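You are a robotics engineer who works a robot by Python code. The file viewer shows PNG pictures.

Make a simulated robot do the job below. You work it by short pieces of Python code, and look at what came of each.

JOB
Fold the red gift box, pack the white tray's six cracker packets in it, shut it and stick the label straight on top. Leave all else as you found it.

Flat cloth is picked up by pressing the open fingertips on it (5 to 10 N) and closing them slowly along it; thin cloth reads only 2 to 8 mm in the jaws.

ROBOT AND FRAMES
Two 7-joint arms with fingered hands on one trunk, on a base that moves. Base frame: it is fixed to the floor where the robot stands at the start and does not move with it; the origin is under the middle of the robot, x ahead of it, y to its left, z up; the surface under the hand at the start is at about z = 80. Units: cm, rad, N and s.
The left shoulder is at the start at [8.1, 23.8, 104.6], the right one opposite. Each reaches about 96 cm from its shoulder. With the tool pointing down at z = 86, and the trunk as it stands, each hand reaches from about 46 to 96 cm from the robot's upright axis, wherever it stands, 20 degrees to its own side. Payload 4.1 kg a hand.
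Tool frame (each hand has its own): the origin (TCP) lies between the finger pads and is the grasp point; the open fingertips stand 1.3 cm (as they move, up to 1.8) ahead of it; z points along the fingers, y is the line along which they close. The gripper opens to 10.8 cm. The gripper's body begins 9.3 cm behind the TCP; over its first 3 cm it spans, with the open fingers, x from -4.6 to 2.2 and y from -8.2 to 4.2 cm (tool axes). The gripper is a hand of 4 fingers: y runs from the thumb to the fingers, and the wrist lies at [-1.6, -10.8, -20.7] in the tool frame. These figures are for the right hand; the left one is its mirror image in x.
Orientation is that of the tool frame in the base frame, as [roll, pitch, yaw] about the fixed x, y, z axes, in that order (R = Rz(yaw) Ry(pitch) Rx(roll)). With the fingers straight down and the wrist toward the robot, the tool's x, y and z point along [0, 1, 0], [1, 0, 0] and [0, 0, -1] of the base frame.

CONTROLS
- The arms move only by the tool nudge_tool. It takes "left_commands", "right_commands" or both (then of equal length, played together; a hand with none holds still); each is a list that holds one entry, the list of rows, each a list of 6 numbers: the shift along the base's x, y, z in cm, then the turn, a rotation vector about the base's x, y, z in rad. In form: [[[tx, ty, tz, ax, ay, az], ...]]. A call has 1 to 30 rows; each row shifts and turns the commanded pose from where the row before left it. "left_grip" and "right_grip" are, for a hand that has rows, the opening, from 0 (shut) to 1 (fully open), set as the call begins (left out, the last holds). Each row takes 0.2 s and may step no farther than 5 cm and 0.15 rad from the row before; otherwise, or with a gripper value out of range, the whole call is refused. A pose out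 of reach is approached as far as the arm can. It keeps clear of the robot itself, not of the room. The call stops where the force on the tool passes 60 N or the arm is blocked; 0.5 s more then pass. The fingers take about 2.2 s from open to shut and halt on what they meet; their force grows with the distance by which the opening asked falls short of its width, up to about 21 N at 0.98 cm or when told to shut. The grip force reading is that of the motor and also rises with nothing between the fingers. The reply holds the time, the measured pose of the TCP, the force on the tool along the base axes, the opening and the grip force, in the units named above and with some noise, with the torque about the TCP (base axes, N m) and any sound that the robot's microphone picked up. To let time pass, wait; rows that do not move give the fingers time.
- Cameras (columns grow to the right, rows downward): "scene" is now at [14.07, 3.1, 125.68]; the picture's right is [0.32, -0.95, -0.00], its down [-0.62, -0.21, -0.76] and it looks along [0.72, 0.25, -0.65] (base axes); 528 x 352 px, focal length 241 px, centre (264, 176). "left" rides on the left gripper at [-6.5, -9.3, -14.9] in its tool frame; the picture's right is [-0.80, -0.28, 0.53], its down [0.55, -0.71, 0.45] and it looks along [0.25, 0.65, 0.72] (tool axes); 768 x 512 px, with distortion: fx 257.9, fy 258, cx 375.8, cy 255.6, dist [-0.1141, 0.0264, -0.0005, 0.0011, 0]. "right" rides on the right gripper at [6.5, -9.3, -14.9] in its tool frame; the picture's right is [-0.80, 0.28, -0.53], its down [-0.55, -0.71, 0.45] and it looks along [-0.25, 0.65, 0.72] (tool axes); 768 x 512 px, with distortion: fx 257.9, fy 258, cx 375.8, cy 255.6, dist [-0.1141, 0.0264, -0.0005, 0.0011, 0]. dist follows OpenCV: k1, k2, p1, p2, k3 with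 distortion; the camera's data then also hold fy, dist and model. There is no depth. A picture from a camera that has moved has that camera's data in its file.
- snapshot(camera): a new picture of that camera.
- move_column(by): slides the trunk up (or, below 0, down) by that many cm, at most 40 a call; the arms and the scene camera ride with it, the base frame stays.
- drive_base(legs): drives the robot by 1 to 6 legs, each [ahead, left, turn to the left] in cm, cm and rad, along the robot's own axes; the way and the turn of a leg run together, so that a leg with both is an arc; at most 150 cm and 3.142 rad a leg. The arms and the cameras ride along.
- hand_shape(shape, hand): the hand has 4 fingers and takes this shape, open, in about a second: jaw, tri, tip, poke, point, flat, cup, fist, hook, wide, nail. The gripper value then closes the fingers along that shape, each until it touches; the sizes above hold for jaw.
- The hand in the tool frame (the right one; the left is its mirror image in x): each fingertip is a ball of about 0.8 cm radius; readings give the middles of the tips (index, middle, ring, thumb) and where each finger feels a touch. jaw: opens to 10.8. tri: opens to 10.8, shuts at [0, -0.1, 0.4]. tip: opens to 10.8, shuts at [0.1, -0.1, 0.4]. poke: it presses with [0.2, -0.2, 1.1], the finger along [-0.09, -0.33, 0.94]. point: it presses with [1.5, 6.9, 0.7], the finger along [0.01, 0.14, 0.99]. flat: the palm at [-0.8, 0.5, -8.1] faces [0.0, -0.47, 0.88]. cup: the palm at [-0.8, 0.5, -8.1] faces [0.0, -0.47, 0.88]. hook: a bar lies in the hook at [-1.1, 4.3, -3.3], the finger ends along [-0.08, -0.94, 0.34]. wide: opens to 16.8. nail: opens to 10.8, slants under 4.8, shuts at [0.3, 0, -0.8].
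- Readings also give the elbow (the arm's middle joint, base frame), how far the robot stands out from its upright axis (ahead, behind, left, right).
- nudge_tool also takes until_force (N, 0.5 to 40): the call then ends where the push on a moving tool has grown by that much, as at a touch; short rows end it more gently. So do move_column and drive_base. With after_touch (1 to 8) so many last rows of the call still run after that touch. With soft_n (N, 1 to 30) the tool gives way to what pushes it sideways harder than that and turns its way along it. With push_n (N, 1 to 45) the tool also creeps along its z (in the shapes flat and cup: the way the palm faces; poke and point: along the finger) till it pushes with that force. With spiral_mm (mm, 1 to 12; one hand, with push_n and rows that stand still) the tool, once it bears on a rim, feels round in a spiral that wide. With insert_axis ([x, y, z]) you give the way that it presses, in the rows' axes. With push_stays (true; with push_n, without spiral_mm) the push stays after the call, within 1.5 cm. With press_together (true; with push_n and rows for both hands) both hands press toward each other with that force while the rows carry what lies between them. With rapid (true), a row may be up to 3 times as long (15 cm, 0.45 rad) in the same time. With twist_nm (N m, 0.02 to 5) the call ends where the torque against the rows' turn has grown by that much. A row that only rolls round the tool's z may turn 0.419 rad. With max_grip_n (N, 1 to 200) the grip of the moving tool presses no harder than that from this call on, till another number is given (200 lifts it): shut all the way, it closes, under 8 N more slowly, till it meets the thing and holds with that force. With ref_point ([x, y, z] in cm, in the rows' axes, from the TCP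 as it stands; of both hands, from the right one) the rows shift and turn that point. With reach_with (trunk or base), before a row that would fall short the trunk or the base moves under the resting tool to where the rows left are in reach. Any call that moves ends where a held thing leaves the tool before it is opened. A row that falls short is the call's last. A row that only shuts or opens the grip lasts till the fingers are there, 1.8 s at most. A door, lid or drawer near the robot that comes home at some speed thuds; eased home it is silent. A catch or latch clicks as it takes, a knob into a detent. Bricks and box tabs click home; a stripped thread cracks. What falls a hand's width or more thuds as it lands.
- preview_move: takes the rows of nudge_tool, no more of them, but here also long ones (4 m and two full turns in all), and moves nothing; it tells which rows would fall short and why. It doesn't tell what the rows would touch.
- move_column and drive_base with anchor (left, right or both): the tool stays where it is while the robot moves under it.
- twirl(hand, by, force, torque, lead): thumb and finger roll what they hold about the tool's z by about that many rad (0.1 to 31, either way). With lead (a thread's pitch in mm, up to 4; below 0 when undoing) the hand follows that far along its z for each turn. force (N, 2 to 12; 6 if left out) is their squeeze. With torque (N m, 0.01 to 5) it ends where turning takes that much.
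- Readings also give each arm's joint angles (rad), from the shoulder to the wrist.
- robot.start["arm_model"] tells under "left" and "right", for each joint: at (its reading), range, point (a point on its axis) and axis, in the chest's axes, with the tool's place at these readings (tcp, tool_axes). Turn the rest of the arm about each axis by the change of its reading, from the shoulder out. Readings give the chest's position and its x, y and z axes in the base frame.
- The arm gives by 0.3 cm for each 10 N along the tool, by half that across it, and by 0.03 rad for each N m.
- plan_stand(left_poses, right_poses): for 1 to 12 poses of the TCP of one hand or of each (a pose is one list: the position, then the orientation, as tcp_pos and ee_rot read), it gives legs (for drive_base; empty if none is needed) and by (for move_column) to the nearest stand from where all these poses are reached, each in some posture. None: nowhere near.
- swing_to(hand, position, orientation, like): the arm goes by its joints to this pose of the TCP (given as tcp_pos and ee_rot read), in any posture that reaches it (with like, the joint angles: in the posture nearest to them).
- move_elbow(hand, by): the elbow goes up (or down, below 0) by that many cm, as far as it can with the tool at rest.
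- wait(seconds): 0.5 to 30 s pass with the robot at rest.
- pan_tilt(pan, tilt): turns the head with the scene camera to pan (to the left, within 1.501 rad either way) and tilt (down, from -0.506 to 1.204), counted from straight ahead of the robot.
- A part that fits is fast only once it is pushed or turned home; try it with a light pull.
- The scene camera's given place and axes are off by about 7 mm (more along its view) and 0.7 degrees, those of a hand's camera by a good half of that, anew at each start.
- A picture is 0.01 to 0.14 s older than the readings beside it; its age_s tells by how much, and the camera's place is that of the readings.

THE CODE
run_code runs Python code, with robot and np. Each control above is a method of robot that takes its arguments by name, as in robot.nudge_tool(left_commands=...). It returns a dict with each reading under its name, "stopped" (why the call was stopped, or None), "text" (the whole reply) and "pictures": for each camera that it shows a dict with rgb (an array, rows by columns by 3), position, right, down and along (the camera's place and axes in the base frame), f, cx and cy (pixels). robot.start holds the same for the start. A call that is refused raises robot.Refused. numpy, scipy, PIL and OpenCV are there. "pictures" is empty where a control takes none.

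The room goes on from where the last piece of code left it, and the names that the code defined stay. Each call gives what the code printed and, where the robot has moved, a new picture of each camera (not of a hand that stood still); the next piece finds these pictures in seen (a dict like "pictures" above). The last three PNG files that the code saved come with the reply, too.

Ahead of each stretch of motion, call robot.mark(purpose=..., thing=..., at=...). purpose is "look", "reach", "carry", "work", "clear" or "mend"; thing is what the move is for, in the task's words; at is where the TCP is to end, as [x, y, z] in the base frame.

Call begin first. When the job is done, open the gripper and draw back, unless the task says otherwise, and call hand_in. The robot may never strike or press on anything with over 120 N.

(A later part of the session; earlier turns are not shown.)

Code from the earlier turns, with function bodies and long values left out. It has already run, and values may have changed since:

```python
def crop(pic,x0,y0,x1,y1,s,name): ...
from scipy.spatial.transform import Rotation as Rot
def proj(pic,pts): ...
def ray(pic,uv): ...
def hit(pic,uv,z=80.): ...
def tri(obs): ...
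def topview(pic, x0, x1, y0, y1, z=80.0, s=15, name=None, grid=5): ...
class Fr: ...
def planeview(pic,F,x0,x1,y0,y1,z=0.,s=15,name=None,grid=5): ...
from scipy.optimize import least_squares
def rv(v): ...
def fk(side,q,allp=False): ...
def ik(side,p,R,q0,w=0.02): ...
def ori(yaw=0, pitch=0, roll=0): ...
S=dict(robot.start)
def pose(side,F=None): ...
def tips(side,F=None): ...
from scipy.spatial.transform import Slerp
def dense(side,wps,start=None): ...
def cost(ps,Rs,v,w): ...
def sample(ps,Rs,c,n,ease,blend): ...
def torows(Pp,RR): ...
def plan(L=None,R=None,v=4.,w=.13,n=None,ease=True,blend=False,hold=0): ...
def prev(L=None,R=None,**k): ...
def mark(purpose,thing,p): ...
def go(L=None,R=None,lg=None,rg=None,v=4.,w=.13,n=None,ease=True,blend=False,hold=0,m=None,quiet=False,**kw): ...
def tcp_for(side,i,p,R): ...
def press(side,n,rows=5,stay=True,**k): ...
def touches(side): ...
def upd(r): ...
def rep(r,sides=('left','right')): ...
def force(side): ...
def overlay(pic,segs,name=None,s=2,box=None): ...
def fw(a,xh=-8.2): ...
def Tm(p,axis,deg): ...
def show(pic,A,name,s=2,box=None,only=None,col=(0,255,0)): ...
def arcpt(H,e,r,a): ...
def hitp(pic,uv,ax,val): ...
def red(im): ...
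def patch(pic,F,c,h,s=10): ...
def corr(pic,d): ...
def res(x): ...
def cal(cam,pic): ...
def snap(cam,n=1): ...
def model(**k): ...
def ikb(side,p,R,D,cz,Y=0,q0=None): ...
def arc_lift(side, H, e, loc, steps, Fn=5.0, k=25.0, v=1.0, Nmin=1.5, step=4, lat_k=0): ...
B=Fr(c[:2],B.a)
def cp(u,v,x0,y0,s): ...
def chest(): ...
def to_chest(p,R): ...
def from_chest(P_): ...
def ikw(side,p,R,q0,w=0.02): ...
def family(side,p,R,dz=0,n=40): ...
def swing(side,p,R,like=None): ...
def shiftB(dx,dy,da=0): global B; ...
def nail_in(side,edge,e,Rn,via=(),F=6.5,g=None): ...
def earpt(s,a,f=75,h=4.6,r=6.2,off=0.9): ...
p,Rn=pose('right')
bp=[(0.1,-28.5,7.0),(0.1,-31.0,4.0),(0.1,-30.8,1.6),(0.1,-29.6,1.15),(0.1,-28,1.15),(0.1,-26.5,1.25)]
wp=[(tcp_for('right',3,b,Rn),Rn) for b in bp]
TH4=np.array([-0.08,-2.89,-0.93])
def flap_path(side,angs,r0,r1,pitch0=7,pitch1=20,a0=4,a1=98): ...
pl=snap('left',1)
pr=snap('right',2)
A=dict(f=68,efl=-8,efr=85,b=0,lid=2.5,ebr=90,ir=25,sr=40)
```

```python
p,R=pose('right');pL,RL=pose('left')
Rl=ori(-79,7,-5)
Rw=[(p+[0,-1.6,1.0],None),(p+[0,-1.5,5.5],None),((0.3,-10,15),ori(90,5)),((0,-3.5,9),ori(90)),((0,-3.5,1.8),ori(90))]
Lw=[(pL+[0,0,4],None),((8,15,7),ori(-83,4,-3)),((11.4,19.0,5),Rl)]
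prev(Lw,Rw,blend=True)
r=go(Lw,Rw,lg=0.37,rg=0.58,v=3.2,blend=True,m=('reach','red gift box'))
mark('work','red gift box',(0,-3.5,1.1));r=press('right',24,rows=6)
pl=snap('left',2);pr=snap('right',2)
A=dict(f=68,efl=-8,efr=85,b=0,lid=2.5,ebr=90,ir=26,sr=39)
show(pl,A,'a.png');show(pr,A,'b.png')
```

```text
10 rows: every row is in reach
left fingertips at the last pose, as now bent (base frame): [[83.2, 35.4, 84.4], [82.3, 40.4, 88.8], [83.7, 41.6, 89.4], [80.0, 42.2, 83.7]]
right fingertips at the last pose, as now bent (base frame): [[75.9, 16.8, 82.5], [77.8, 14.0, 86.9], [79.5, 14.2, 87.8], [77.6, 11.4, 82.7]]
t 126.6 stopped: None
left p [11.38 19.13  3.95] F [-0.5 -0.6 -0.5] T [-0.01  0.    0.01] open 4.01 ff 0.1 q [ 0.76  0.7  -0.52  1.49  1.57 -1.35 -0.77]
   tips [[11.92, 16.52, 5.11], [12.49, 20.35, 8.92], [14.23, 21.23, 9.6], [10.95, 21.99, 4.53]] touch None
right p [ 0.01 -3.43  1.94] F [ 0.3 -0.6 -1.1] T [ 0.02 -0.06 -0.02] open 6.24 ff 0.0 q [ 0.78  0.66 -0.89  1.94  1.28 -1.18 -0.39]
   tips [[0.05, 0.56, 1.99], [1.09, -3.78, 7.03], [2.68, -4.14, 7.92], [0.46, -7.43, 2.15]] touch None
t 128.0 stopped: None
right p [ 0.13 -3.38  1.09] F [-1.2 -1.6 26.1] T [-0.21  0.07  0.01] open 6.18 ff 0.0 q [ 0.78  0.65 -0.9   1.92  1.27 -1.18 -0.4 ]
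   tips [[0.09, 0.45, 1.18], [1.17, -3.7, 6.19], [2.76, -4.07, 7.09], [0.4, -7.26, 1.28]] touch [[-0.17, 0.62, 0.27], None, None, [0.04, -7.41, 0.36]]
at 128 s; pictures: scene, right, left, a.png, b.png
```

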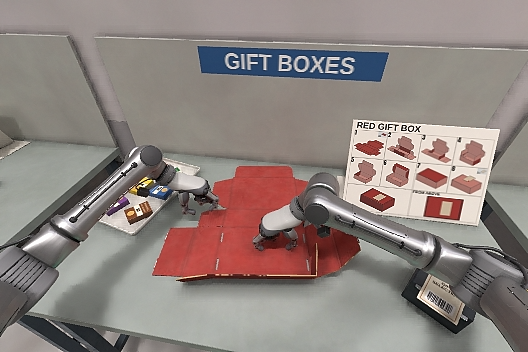

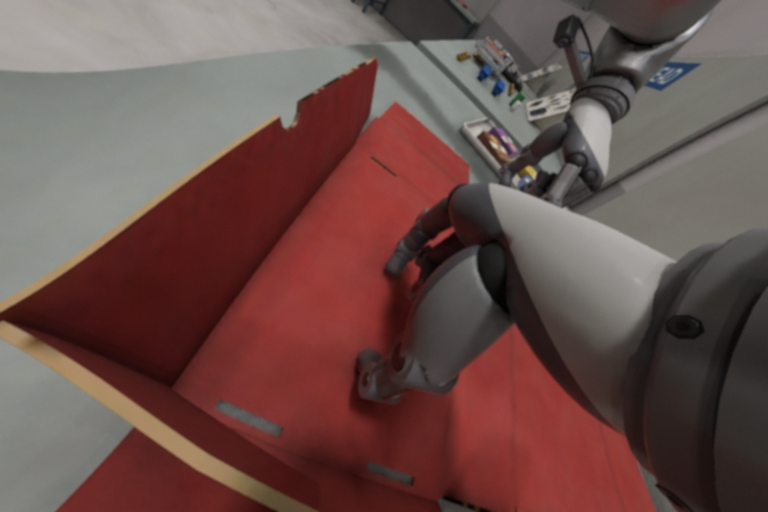

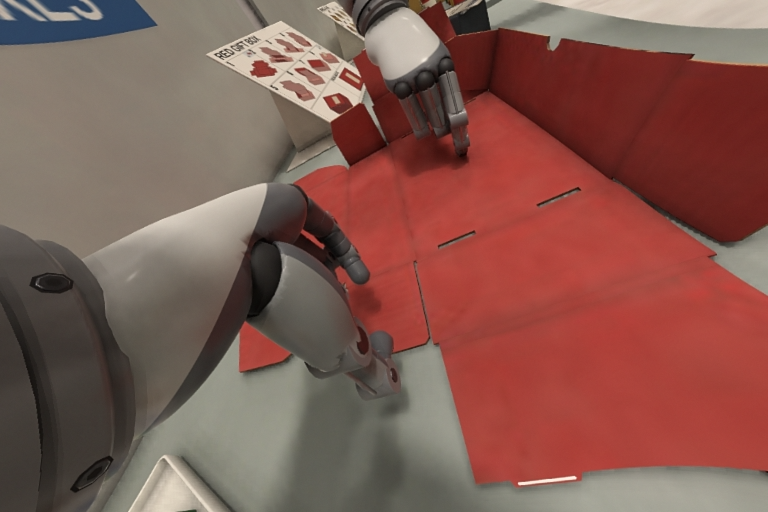

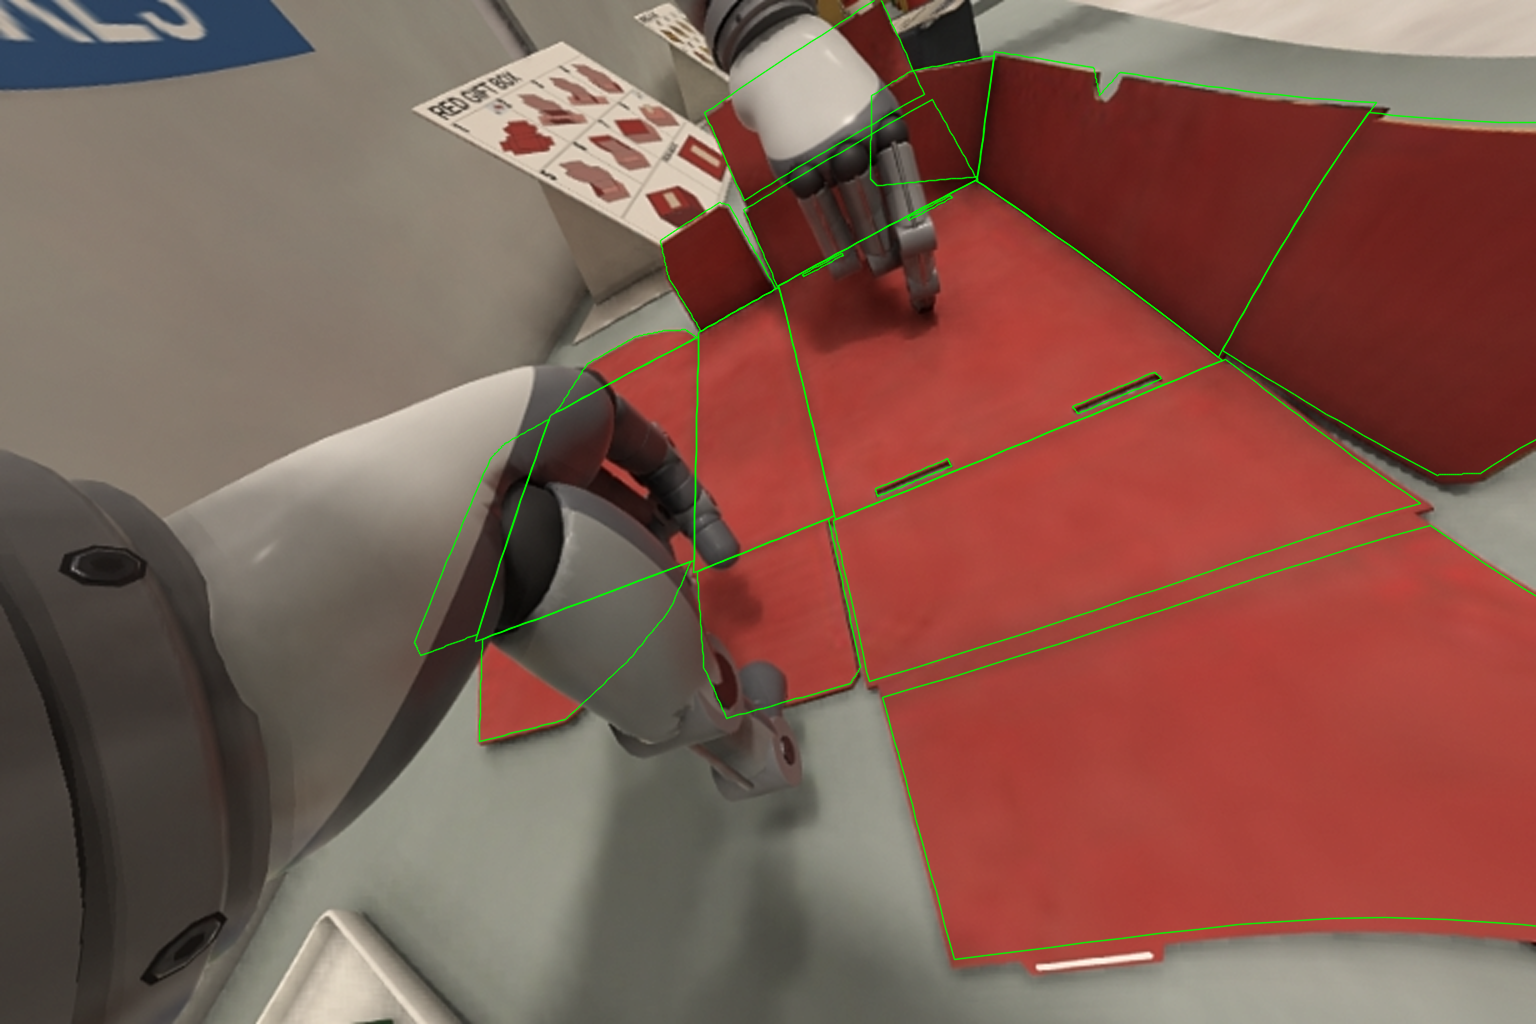

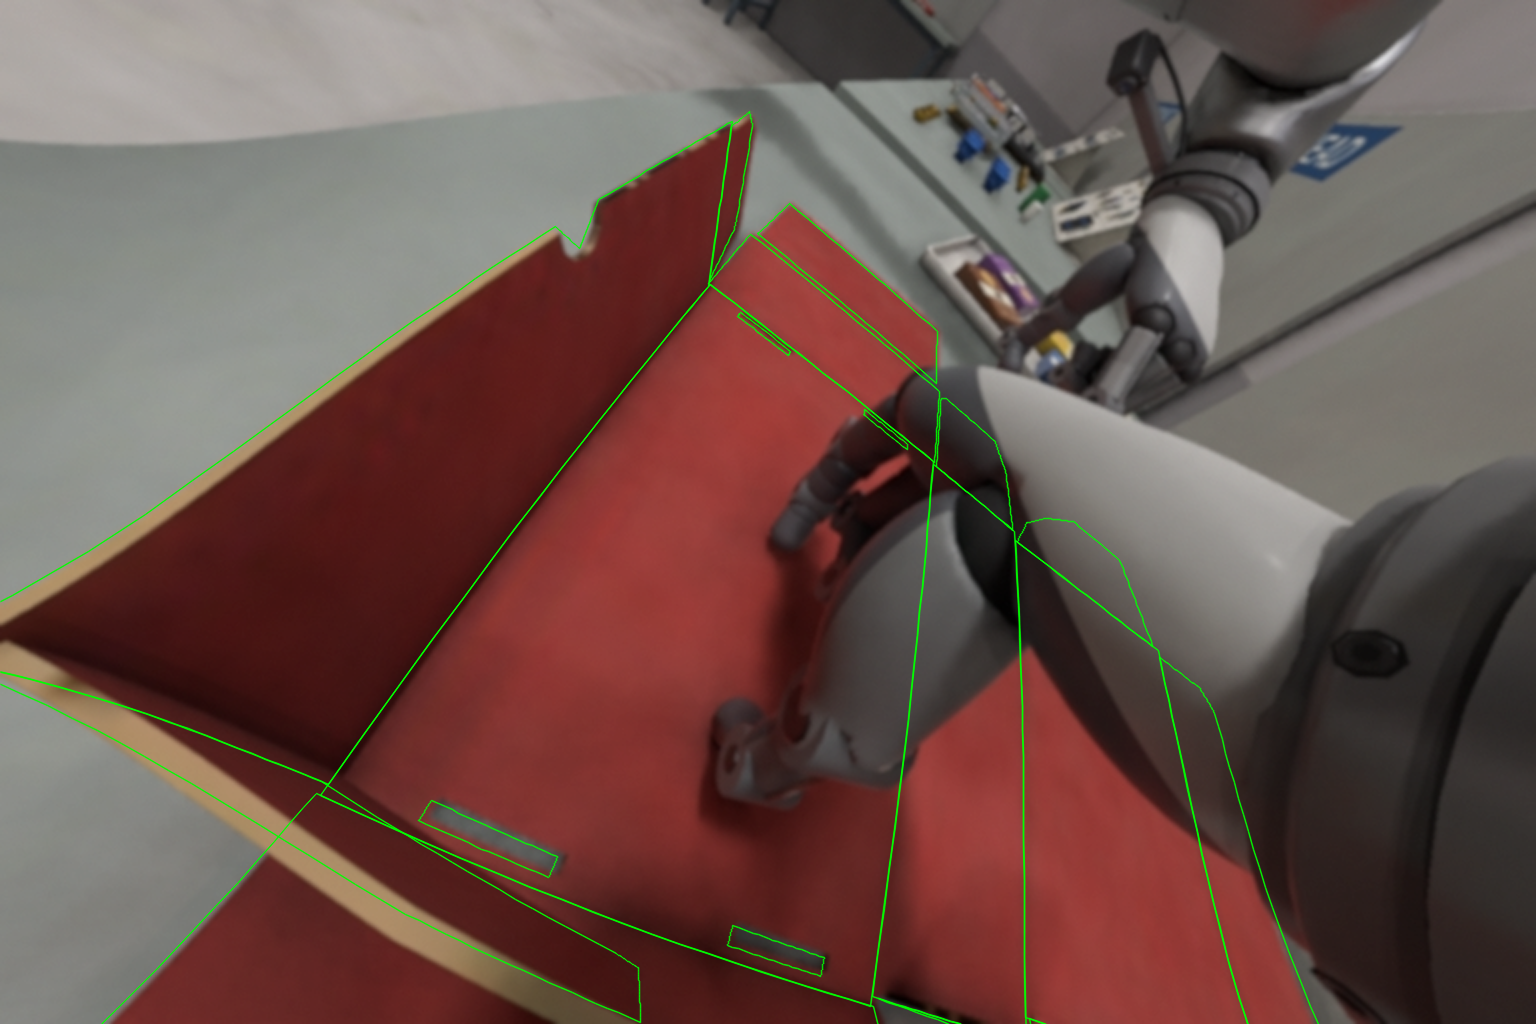

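```python
def nail_in(side,edge,e,Rn,via=(),F=6.5,g=None):
    K=side[0].upper();edge=np.array(edge,float);e=np.array(e,float);b0=edge+1.15*e
    tip=np.array([-0.08 if side=='right' else 0.08,-2.89,-0.93])
    wp=list(via)+[(b0+[0,0,1.3]-Rn@tip,Rn)]
    kw={} if g is None else {side[0]+'g':g}
    r=go(**{K:wp},v=3.0,blend=True,m=('reach','red gift box',side),quiet=True,**kw)
    if r['stopped']: rep(r);return False
    p,R=pose(side);r=go(**{K:[(p+[0,0,-1.0],None)]},v=0.15,ease=False,until_force=2.5)
    if not r['stopped']: return False
    p,R=pose(side);r=go(**{K:[(p-1.5*e,None)]},v=0.15,ease=False,until_force=F,m=('work','red gift box',side))
    t=S.get(side+'_touch');print(t,S[side+'_fingertips'][3],np.array(t[3])-S[side+'_fingertips'][3] if t and t[3] else None)
    return bool(r['stopped'])
ok=nail_in('left',(11,20.9,0),(0,1,0),Rl)
locL=np.array([-0.1,-2.6,-0.05])
if ok: ok=arc_lift('left',(11,12.85,0.15),(0,1,0),locL,[(16,-0.05,None),(40,-0.05,None),(62,-0.1,None),(82,-0.05,None)],Fn=8.5,v=0.8,k=30)
```

```text
t 131.2 stopped: stopped in row 6 (left hand): the force on the tool changed by as much as was asked; the commanded pose now lies on the row's line, as far along as the tool got
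left p [11.57 19.19  0.37] F [-0.1  0.2  1.9] T [ 0.04 -0.01  0.02] open 4.01 ff 0.1 q [ 0.73  0.66 -0.53  1.42  1.55 -1.31 -0.85]
   tips [[12.11, 16.6, 1.56], [12.64, 20.48, 5.33], [14.37, 21.37, 6.01], [11.11, 22.05, 0.92]] touch [None, None, None, [10.72, 21.67, 0.0]]
t 134.0 stopped: stopped in row 10 (left hand): the force on the tool changed by as much as was asked; the commanded pose now lies on the row's line, as far along as the tool got
left p [11.56 18.15  0.42] F [-0.   6.2  2.7] T [ 0.05  0.02 -0.04] open 4.11 ff 0.1 q [ 0.74  0.65 -0.54  1.43  1.53 -1.3  -0.83]
   tips [[12.1, 15.55, 1.6], [12.61, 19.41, 5.39], [14.34, 20.29, 6.09], [11.04, 21.24, 0.95]] touch [None, None, None, [10.97, 20.76, 0.3]]
[None, None, None, [-0.07, -2.67, -0.2]] [0.04, -3.04, -0.91] [-0.11  0.37  0.71]
angle 0.1 r 7.82 N 6.2 Ft -2.7 lat 0.0 [None, None, None, [10.97, 20.76, 0.3]]
angle 15.0 r 7.81 N 9.2 Ft 0.5 lat -1.1 [None, None, None, [10.51, 20.22, 2.11]]
angle 40.8 r 8.04 N 14.4 Ft 0.3 lat 2.4 [None, None, None, [10.58, 18.69, 5.41]]
angle 65.3 r 8.08 N 10.1 Ft -0.1 lat -0.1 [None, None, None, [10.7, 16.19, 7.4]]
t 141.4 stopped: None
left p [11.59 11.55  8.24] F [-0.8  2.  10.3] T [0.21 0.09 0.  ] open 3.89 ff 0.0 q [ 0.84  0.62 -0.55  1.57  1.49 -1.34 -0.59]
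   tips [[12.13, 8.94, 9.41], [12.65, 12.79, 13.22], [14.37, 13.67, 13.91], [11.22, 14.31, 8.8]] touch [None, None, None, [10.81, 13.76, 7.95]]
at 141 s; pictures: scene, left
```

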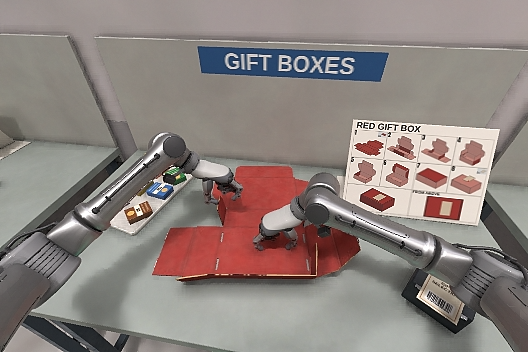

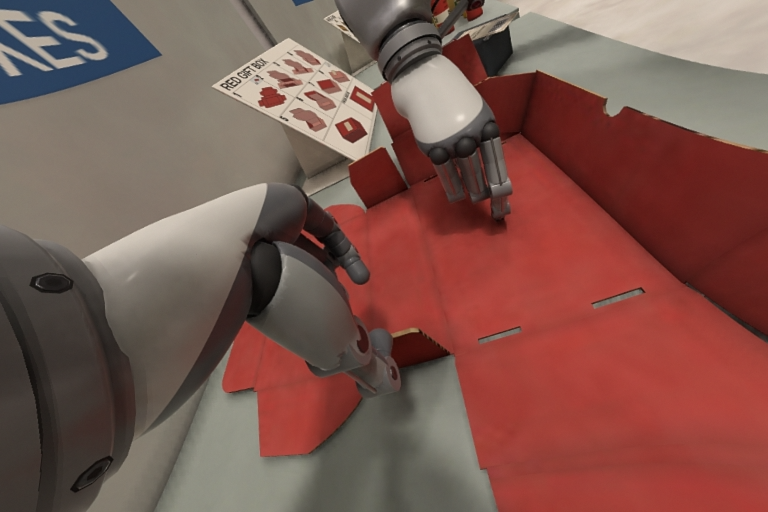

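```python
p,Rn=pose('left')
H=(11.2,12.85,0.15);e=(0,1,0)
bp=[(11.2,16.7,9.1),(11.2,19.9,7.3),(11.2,21.3,4.8),(11.2,20.6,3.2)]+[arcpt(H,e,rr,a) for rr,a in ((7.4,25),(7.2,36),(7.0,48),(6.8,62),(6.8,76),(6.8,90),(6.8,104),(6.8,118),(6.8,130),(6.8,142),(6.8,152))]
r=go(L=[(tcp_for('left',3,b,Rn),Rn) for b in bp],v=1.7,m=('work','red gift box'),quiet=True)
r=go(L=[(tcp_for('left',3,arcpt(H,e,6.9,a),Rn),Rn) for a in (159,166)],v=0.45,ease=False,until_force=5)
wp=[(tcp_for('left',3,arcpt(H,e,rr,a),Rn),Rn) for rr,a in ((7,150),(7.1,132),(7.3,114),(7.6,96),(8.0,80))]
Rp=ori(-90,0,-4)
wp+=[((13.2,12.8,10.5),Rp)]
r=go(L=wp,v=2.0,m=('clear','red gift box'))
mark('reach','red gift box',(13.5,12.85,6.3))
r=upd(robot.hand_shape(shape='tip',hand='left'));rep(r,('left',));print(S['left_fingertips'])
pl=snap('left',2);pr=snap('right',2)
A=dict(f=68,efl=-8,efr=85,b=0,lid=2.5,ebr=90,ir=26,sr=39,ebl=90)
show(pl,A,'a.png',only=['ebl','base','back'])
```

```text
t 146.8 stopped: stopped in row 3 (left hand): the force on the tool changed by as much as was asked; the commanded pose now lies on the row's line, as far along as the tool got
left p [11.59  3.49  1.51] F [-0.2 -0.   0.9] T [0.07 0.03 0.  ] open 4.01 ff 0.1 q [ 0.82  0.46 -0.65  1.46  1.36 -1.22 -0.59]
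   tips [[12.13, 0.89, 2.69], [12.64, 4.75, 6.48], [14.36, 5.64, 7.18], [11.18, 6.34, 2.05]] touch [None, None, None, [10.62, 5.88, 1.1]]
t 149.1 stopped: None
left p [13.21 12.85 10.47] F [ 0.  -0.6 -0.3] T [0.   0.   0.02] open 3.97 ff 0.1 q [ 0.99  0.6  -0.6   1.4   1.56 -1.52 -0.78]
   tips [[13.19, 10.07, 11.3], [14.42, 13.23, 15.55], [16.28, 13.65, 16.33], [13.38, 15.64, 11.37]] touch None
t 150.0 stopped: None
left p [13.2  12.83 10.44] F [-0.2 -0.5  0.3] T [ 0.01 -0.03 -0.01] open 10.58 ff 0.1 q [ 0.99  0.6  -0.6   1.4   1.56 -1.52 -0.78]
   tips [[13.13, 6.69, 10.1], [14.41, 13.2, 15.52], [16.27, 13.62, 16.3], [13.86, 18.85, 10.2]] touch None
[[-0.05, 6.14, 0.3], [0.85, -0.4, -5.15], [2.65, -0.83, -6.06], [0.67, -6.02, 0.23]]
at 150 s; pictures: scene, left, a.png
```

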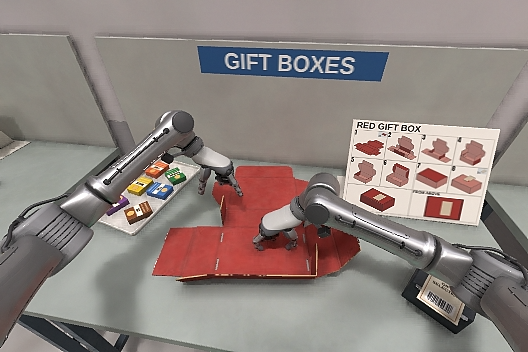

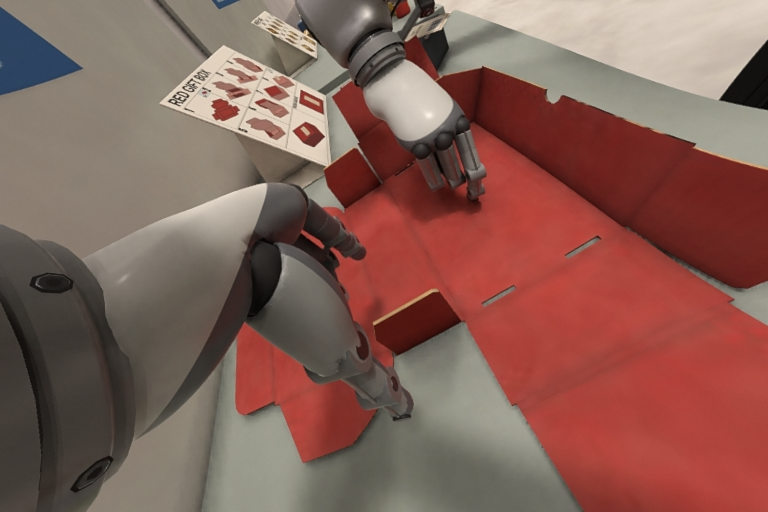

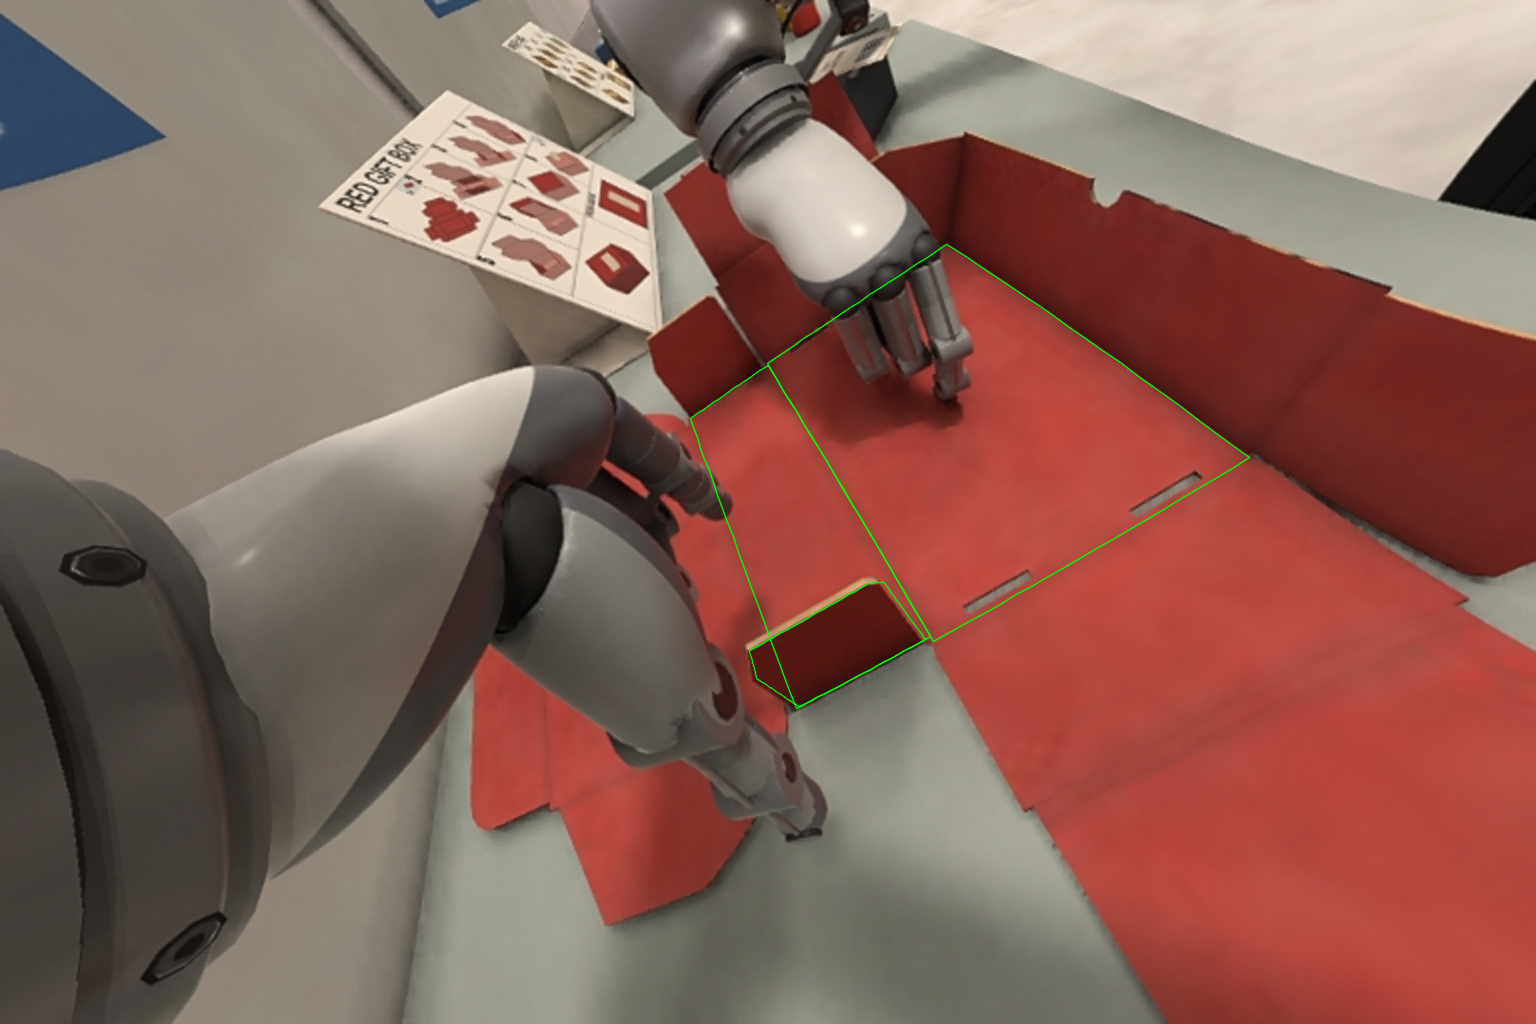

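```python
PIN=np.array([-0.1,-0.1,0.4])
pt=np.array([13.45,12.8,5.95])-Rp@PIN
r=go(L=[(pt,Rp)],lg=0.3,v=1.0,m=('reach','red gift box'),quiet=True)
def grip(side,g,rows=1,**k):
    r=upd(robot.nudge_tool(**{side+'_commands':[[[0.]*6]*rows],side+'_grip':g},**k));rep(r,(side,));return r
r=grip('left',0.0)
print(S['left_fingertips'])
```

```text
t 153.8 stopped: None
left p [13.66 12.73  6.44] F [ 0.4 -0.8  0.3] T [-0.07  0.02  0.05] open 0.0 ff 21.1 q [ 0.95  0.56 -0.62  1.34  1.53 -1.48 -0.85]
   tips [[13.36, 12.44, 6.07], [15.02, 13.22, 12.11], [16.87, 13.47, 12.98], [13.55, 13.69, 6.1]] touch [[13.45, 12.87, 6.04], None, None, [13.6, 13.18, 6.24]]
[[-0.27, 0.29, 0.39], [0.95, -0.45, -5.76], [2.73, -0.7, -6.76], [-0.09, -0.96, 0.34]]
at 154 s; pictures: scene, left
```

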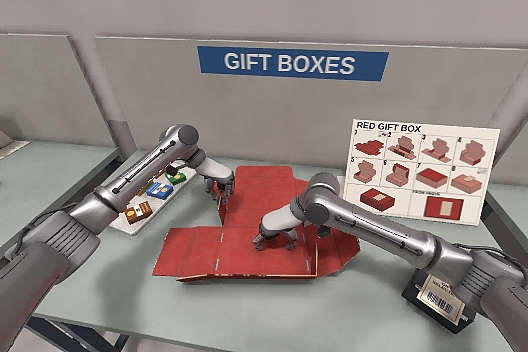

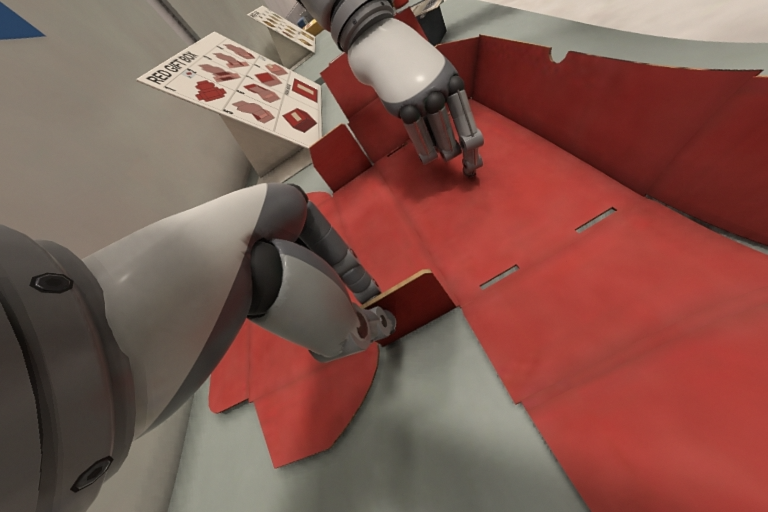

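```python
p,R=pose('left');tp=tips('left');pin=(tp[0]+tp[3])/2;PIN=R.T@(pin-p)
d=pin-np.array([8.37,0,0.15]);rp=np.hypot(d[0],d[2]);ap=np.degrees(np.arctan2(d[2],d[0]));print(rp,ap,PIN)
def wallpose(a):
    R_=ori(-90,0,-4+16*a/90)
    return (arcpt((8.37,13.0-0.15*a/90,0.15),(1,0,0),rp,ap+a)-R_@PIN,R_)
r=go(L=[wallpose(a) for a in np.arange(7.5,46,7.5)],v=0.8,hold=2,m=('work','red gift box'));rep(r,('right',))
sc=snap('scene',1);A=dict(f=68,efl=-8,efr=85,b=45,lid=0,ebr=90,ir=26,sr=39,ebl=90)
show(sc,A,'a.png',s=4,box=(130,100,400,300))
```

```text
7.817355125267414 49.413585974074024 [-0.18  -0.335  0.365]
t 156.5 stopped: None
left p [ 8.03 13.01  8.15] F [ 6.6  2.4 -5.7] T [-0.03 -0.14  0.02] open 0.0 ff 20.7 q [ 0.79  0.68 -0.59  1.77  1.41 -1.4  -0.67]
   tips [[7.79, 12.72, 7.74], [8.56, 13.31, 14.52], [10.19, 13.41, 15.43], [7.96, 13.97, 7.8]] touch [[7.87, 13.14, 7.73], None, None, [8.08, 13.45, 7.92]]
t 156.5 stopped: None
right p [-0.02 -3.    1.16] F [-6.2  2.2 24.5] T [-0.17  0.13 -0.04] open 6.27 ff 0.1 q [ 0.77  0.65 -0.89  1.92  1.28 -1.17 -0.4 ]
   tips [[0.0, 0.8, 1.21], [1.05, -3.38, 6.25], [2.64, -3.75, 7.13], [0.32, -6.83, 1.31]] touch [[-0.31, 0.9, 0.25], None, None, [-0.12, -6.88, 0.25]]
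at 157 s; pictures: scene, left, a.png
```

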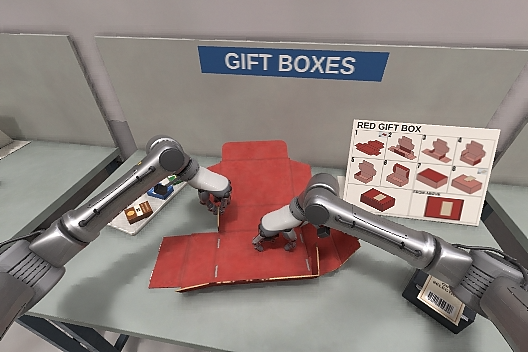

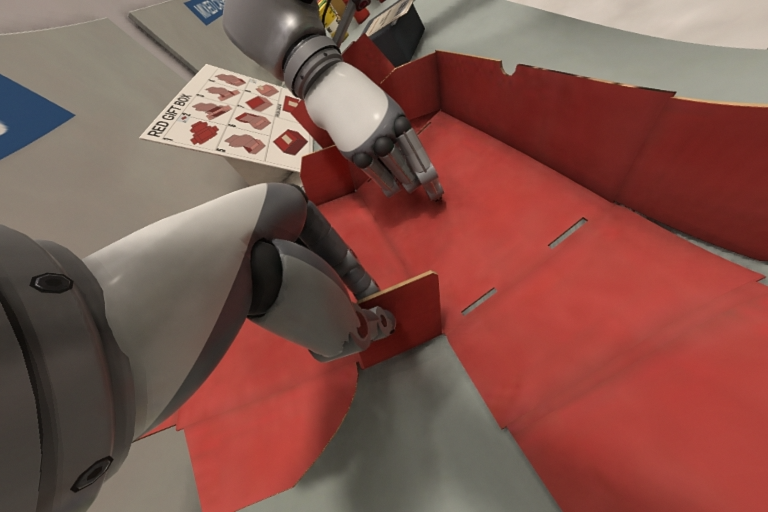

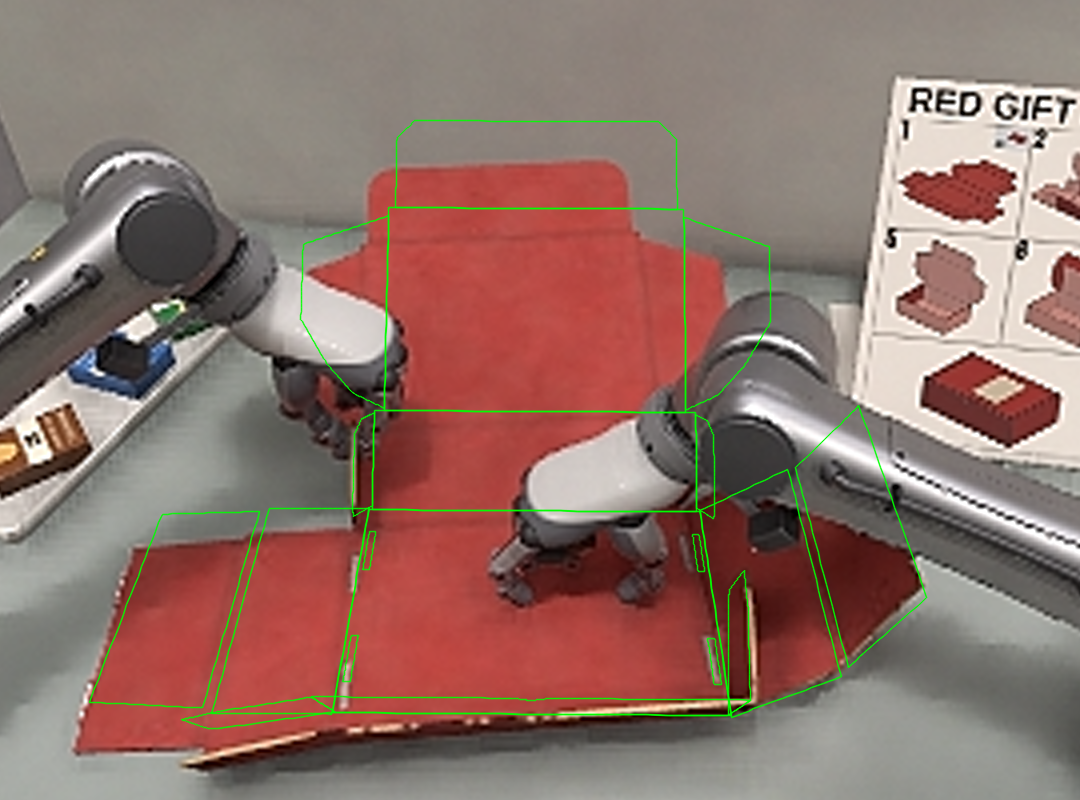

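```python
def fit(picks,A,free,tilt=False,move=True):
    # picks: (pic,uv,panel,index or 'c')
    def f(x):
        a=dict(A);a.update({k:x[6+i] for i,k in enumerate(free)});M=model(**a)
        Rm=rv([x[4],x[5],x[2]]);out=[]
        for pic,uv,n,i in picks:
            q=M[n].mean(0) if i=='c' else M[n][i]
            out+=list(proj(pic,B.w(Rm@q+[x[0],x[1],x[3]]))-np.array(uv))
        wt=1 if tilt else 1e4
        return np.r_[out,x[:3]*(0.01 if move else 1e4),x[3]*wt,x[4:6]*10*wt,(x[6:]-[A.get(k,0) for k in free])*0.01]
    s=least_squares(f,np.r_[np.zeros(6),[A.get(k,0) for k in free]],loss='soft_l1')
    print('shift',np.round(s.x[:2],2),'turn %.2f'%np.degrees(s.x[2]),'z %.2f'%s.x[3],'tilt',np.round(np.degrees(s.x[4:6]),1),{k:round(s.x[6+i],1) for i,k in enumerate(free)})
    print(np.round(s.fun[:2*len(picks)].reshape(-1,2),1).tolist());return s.x
pl=snap('left',2)
g=lambda u,v:cp(u,v,130,100,4)
picks=[(pl,(479,301),'slotl4','c'),(pl,(568,232),'slotl-4','c'),(pl,(674,92),'front',5),(pl,(438,50),'front',1),(pl,(437,271),'ebl',2),(pl,(505,431),'sl',2),
(sc,g(355,572),'slotl4','c'),(sc,g(346,692),'slotl-4','c'),(sc,g(687,550),'slotr4','c'),(sc,g(712,660),'slotr-4','c'),(sc,g(368,243),'lid',2),(sc,g(636,233),'lid',1),(sc,g(135,549),'il',2),(sc,g(76,752),'il',1)]
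x=fit(picks,A,['f','b','lid','ebl'],tilt=True)
```

```text
shift [-0.98  0.36] turn 5.22 z 0.04 tilt [ 0.4 -1.5] {'f': np.float64(68.1), 'b': np.float64(29.1), 'lid': np.float64(-2.5), 'ebl': np.float64(94.3)}
[[0.3, 0.1], [0.7, 1.0], [0.5, -0.2], [-1.6, 1.0], [-0.0, 0.0], [-2.5, -3.7], [-0.1, -0.0], [0.2, -1.4], [0.0, 0.0], [0.4, -0.1], [-1.3, 0.4], [0.5, -0.0], [-0.6, -0.0], [-0.3, 1.0]]
at 157 s; pictures: none, as the robot has not moved
```

```python
shiftB(x[0],x[1],np.degrees(x[2]))
mark('work','red gift box',pose('right')[0]);r=press('right',34,rows=3)
def wall_step(a_to,roll,Fn=8,k=30,extra=0,v=0.8):
    p,R=pose('left');pin=p+R@PIN;d=pin-np.array([8.37,0,0.15]);r0=np.hypot(d[0],d[2]);a0=np.degrees(np.arctan2(d[2],d[0]))
    F=force('left');rad=np.array([d[0],0,d[2]])/r0;tan=np.array([-rad[2],0,rad[0]])
    print('pin',np.round(pin,2),'r %.2f wall %.1f N %.1f Ft %.1f'%(r0,a0-ap,F@rad,-F@tan))
    dr=np.clip((F@rad-Fn)/k,-.5,.3)+extra;R1=ori(-90,0,roll);sl=Slerp([0,1],Rot.from_matrix([R,R1]));m=max(2,int((a_to+ap-a0)/5));wp=[]
    for i in range(m):
        f=(i+1)/m;Ri=sl(f).as_matrix()
        wp.append((arcpt((8.37,pin[1]+(12.85-pin[1])*f*.6,0.15),(1,0,0),r0+dr*min(1,3*f),a0+(a_to+ap-a0)*f)-Ri@PIN,Ri))
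    return go(L=wp,v=v,hold=2,m=('work','red gift box'))
r=wall_step(52,8,extra=-0.2)
r=wall_step(80,12)
pl=snap('left',2);sc=snap('scene',1);A=dict(f=68,efl=-8,efr=85,b=80,lid=0,ebr=90,ir=26,sr=39,ebl=90)
show(sc,A,'a.png',s=4,box=(130,80,400,300));show(pl,A,'b.png')
```

```text
t 157.6 stopped: None
right p [ 0.59 -3.53  1.19] F [-8.7  2.8 34.1] T [-0.08  0.1  -0.11] open 6.07 ff 0.1 q [ 0.77  0.65 -0.9   1.92  1.27 -1.17 -0.4 ]
   tips [[1.03, 0.32, 1.28], [1.62, -3.98, 6.28], [3.17, -4.5, 7.17], [0.51, -7.41, 1.38]] touch [[0.67, 0.37, 0.39], None, None, [0.13, -7.5, 0.34]]
pin [ 9.95 12.14  7.78] r 7.79 wall 28.9 N -3.5 Ft 6.1
t 159.5 stopped: None
left p [ 7.02 11.86  7.91] F [5.3 0.7 3.3] T [ 0.02 -0.12 -0.03] open 0.0 ff 20.6 q [ 0.7   0.72 -0.59  1.96  1.28 -1.34 -0.53]
   tips [[6.8, 11.57, 7.49], [7.13, 12.17, 14.3], [8.69, 12.26, 15.32], [6.89, 12.82, 7.69]] touch [[6.82, 12.01, 7.51], None, None, [6.96, 12.31, 7.59]]
pin [ 6.89 12.19  7.52] r 7.52 wall 51.9 N 2.2 Ft 5.9
t 161.6 stopped: None
left p [ 3.61 12.31  6.17] F [ 3.5 -0.1  3.7] T [-0.03 -0.13  0.  ] open 0.0 ff 20.7 q [ 0.59  0.75 -0.61  2.1   1.15 -1.29 -0.49]
   tips [[3.43, 12.02, 5.73], [3.27, 12.56, 12.55], [4.75, 12.64, 13.68], [3.59, 13.24, 5.84]] touch [[3.48, 12.46, 5.63], None, None, [3.56, 12.8, 5.75]]
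at 162 s; pictures: scene, right, left, a.png, b.png
```

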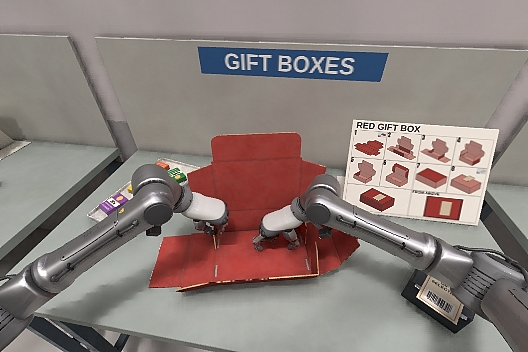

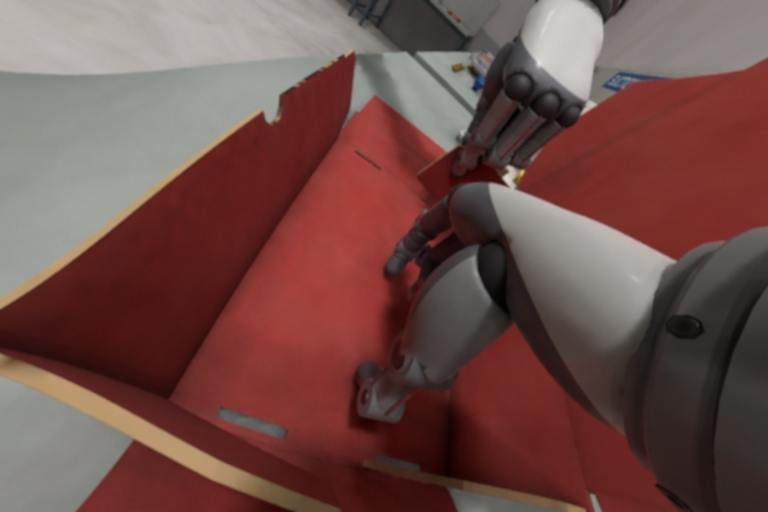

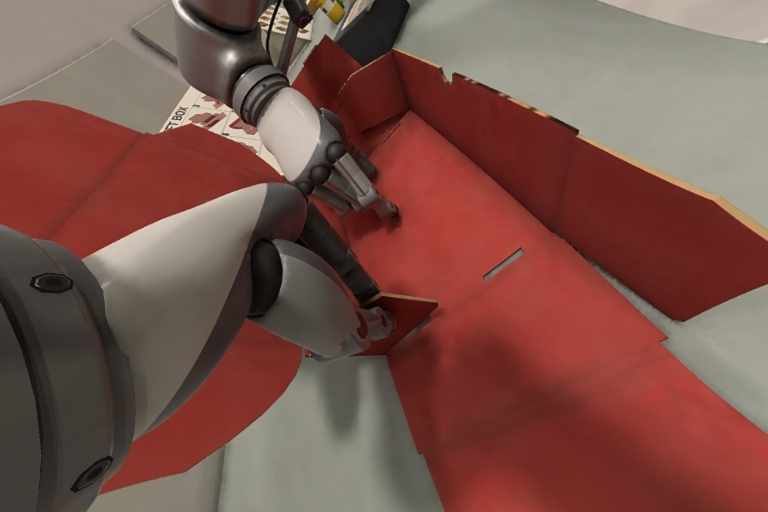

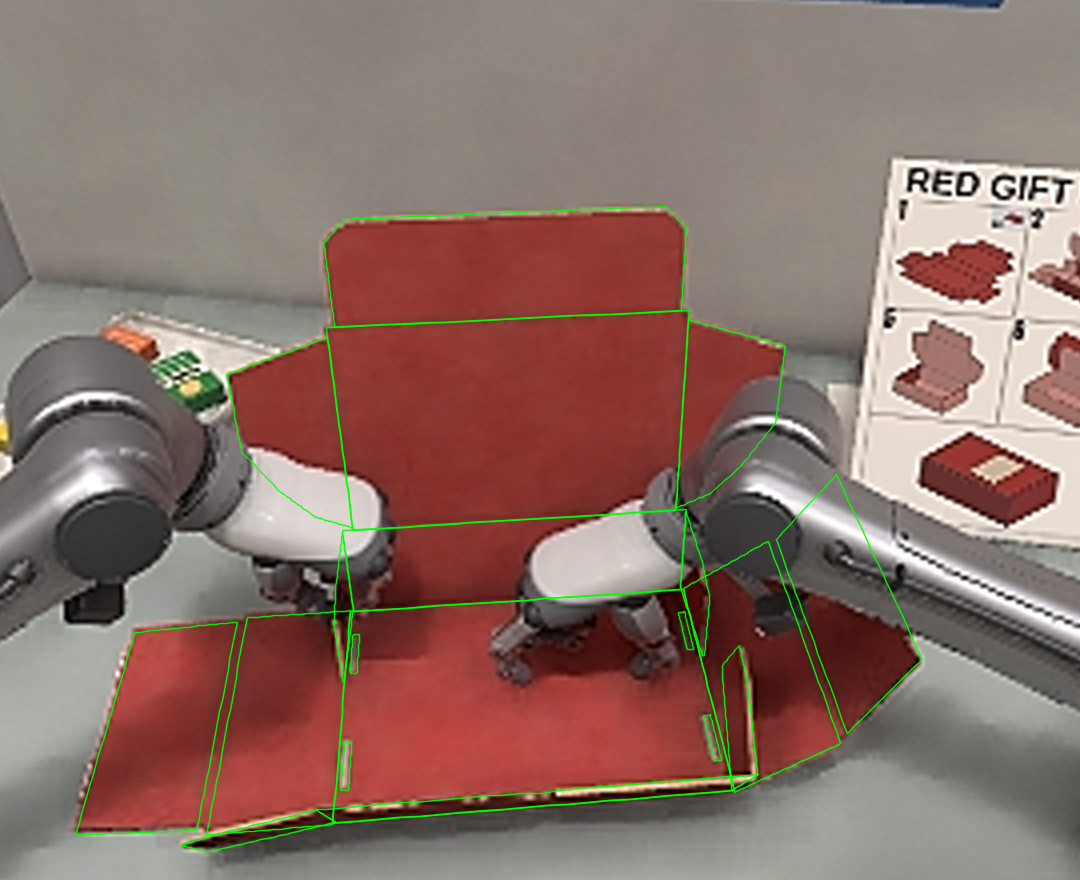

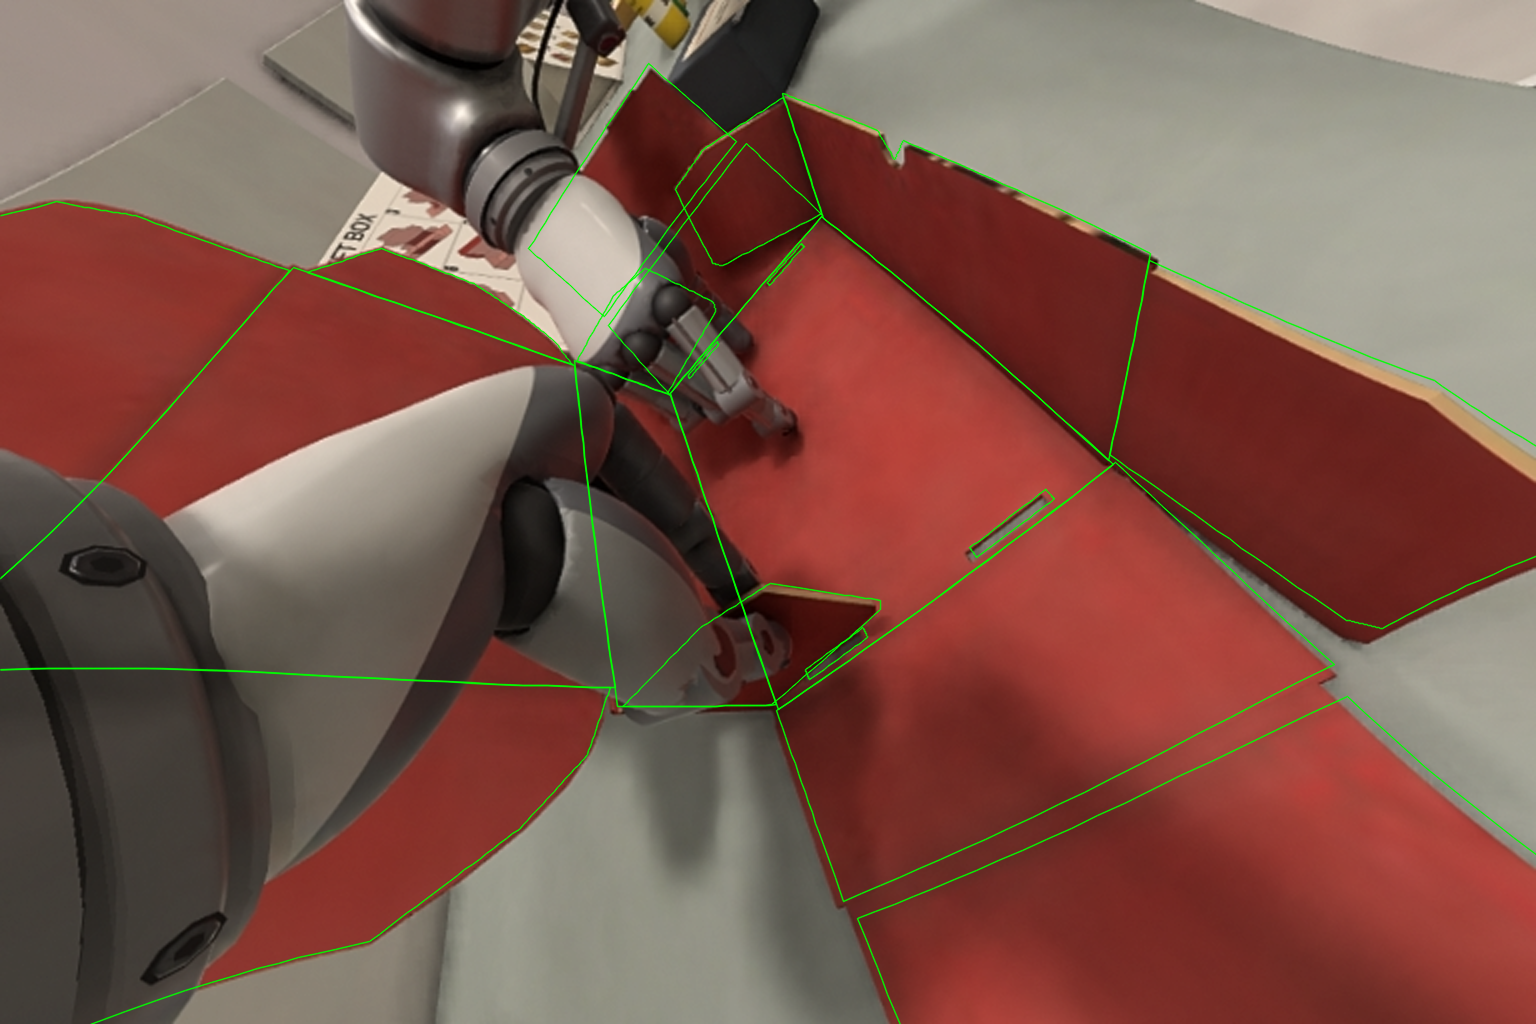

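```python
shiftB(0.1,0.08,0)
p,R=pose('left');pin=p+R@PIN;d=pin-np.array([8.37,0,0.15]);r0=np.hypot(d[0],d[2]);a0=np.degrees(np.arctan2(d[2],d[0]));print(pin,r0,a0)
wp=[(arcpt((8.37,pin[1]+(12.85-pin[1])*f,0.15),(1,0,0),r0-0.12*f,a0+16*f)-R@PIN,R) for f in (.25,.5,.75,1)]
r=go(L=wp,v=0.25,ease=False,until_force=9,m=('work','red gift box'))
r=upd(robot.wait(seconds=0.5));rep(r)
pl=snap('left',2);sc=snap('scene',1);A=dict(f=68,efl=-8,efr=85,b=91,lid=2,ebr=90,ir=26,sr=39,ebl=90)
show(sc,A,'a.png',s=4,box=(130,80,400,300));show(pl,A,'b.png',only=['back','lid','ebl','base','dl','dr'])
```

```text
[ 3.41158825 12.56647051  5.77789357] 7.5006021777233585 131.38141280718574
t 163.9 stopped: None
left p [ 2.47 12.48  4.97] F [ 5.7 -0.6 10.5] T [-0.01 -0.1  -0.03] open 0.0 ff 21.2 q [ 0.55  0.75 -0.62  2.13  1.12 -1.27 -0.49]
   tips [[2.36, 12.22, 4.55], [2.08, 12.75, 11.35], [3.56, 12.83, 12.49], [2.53, 13.43, 4.68]] touch [[2.28, 12.64, 4.5], None, None, [2.45, 12.96, 4.73]]
t 164.4 stopped: None
left p [ 2.47 12.48  4.97] F [ 5.9 -0.1 10.4] T [-0.03 -0.1  -0.03] open 0.0 ff 21.3 q [ 0.55  0.75 -0.62  2.13  1.12 -1.27 -0.49]
   tips [[2.36, 12.22, 4.55], [2.08, 12.75, 11.35], [3.56, 12.83, 12.49], [2.53, 13.43, 4.68]] touch [[2.25, 12.7, 4.55], None, None, [2.35, 12.95, 4.73]]
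right p [ 0.41 -3.79  0.92] F [-7.4 -2.1 32.9] T [0.75 0.06 0.21] open 5.86 ff 0.0 q [ 0.76  0.65 -0.88  1.91  1.29 -1.15 -0.44]
   tips [[0.74, 0.05, 1.14], [1.42, -4.39, 6.0], [2.97, -4.92, 6.88], [0.49, -8.65, 1.29]] touch [[0.42, 0.14, 0.2], None, None, [0.17, -8.69, 0.16]]
at 164 s; pictures: scene, left, a.png, b.png
```

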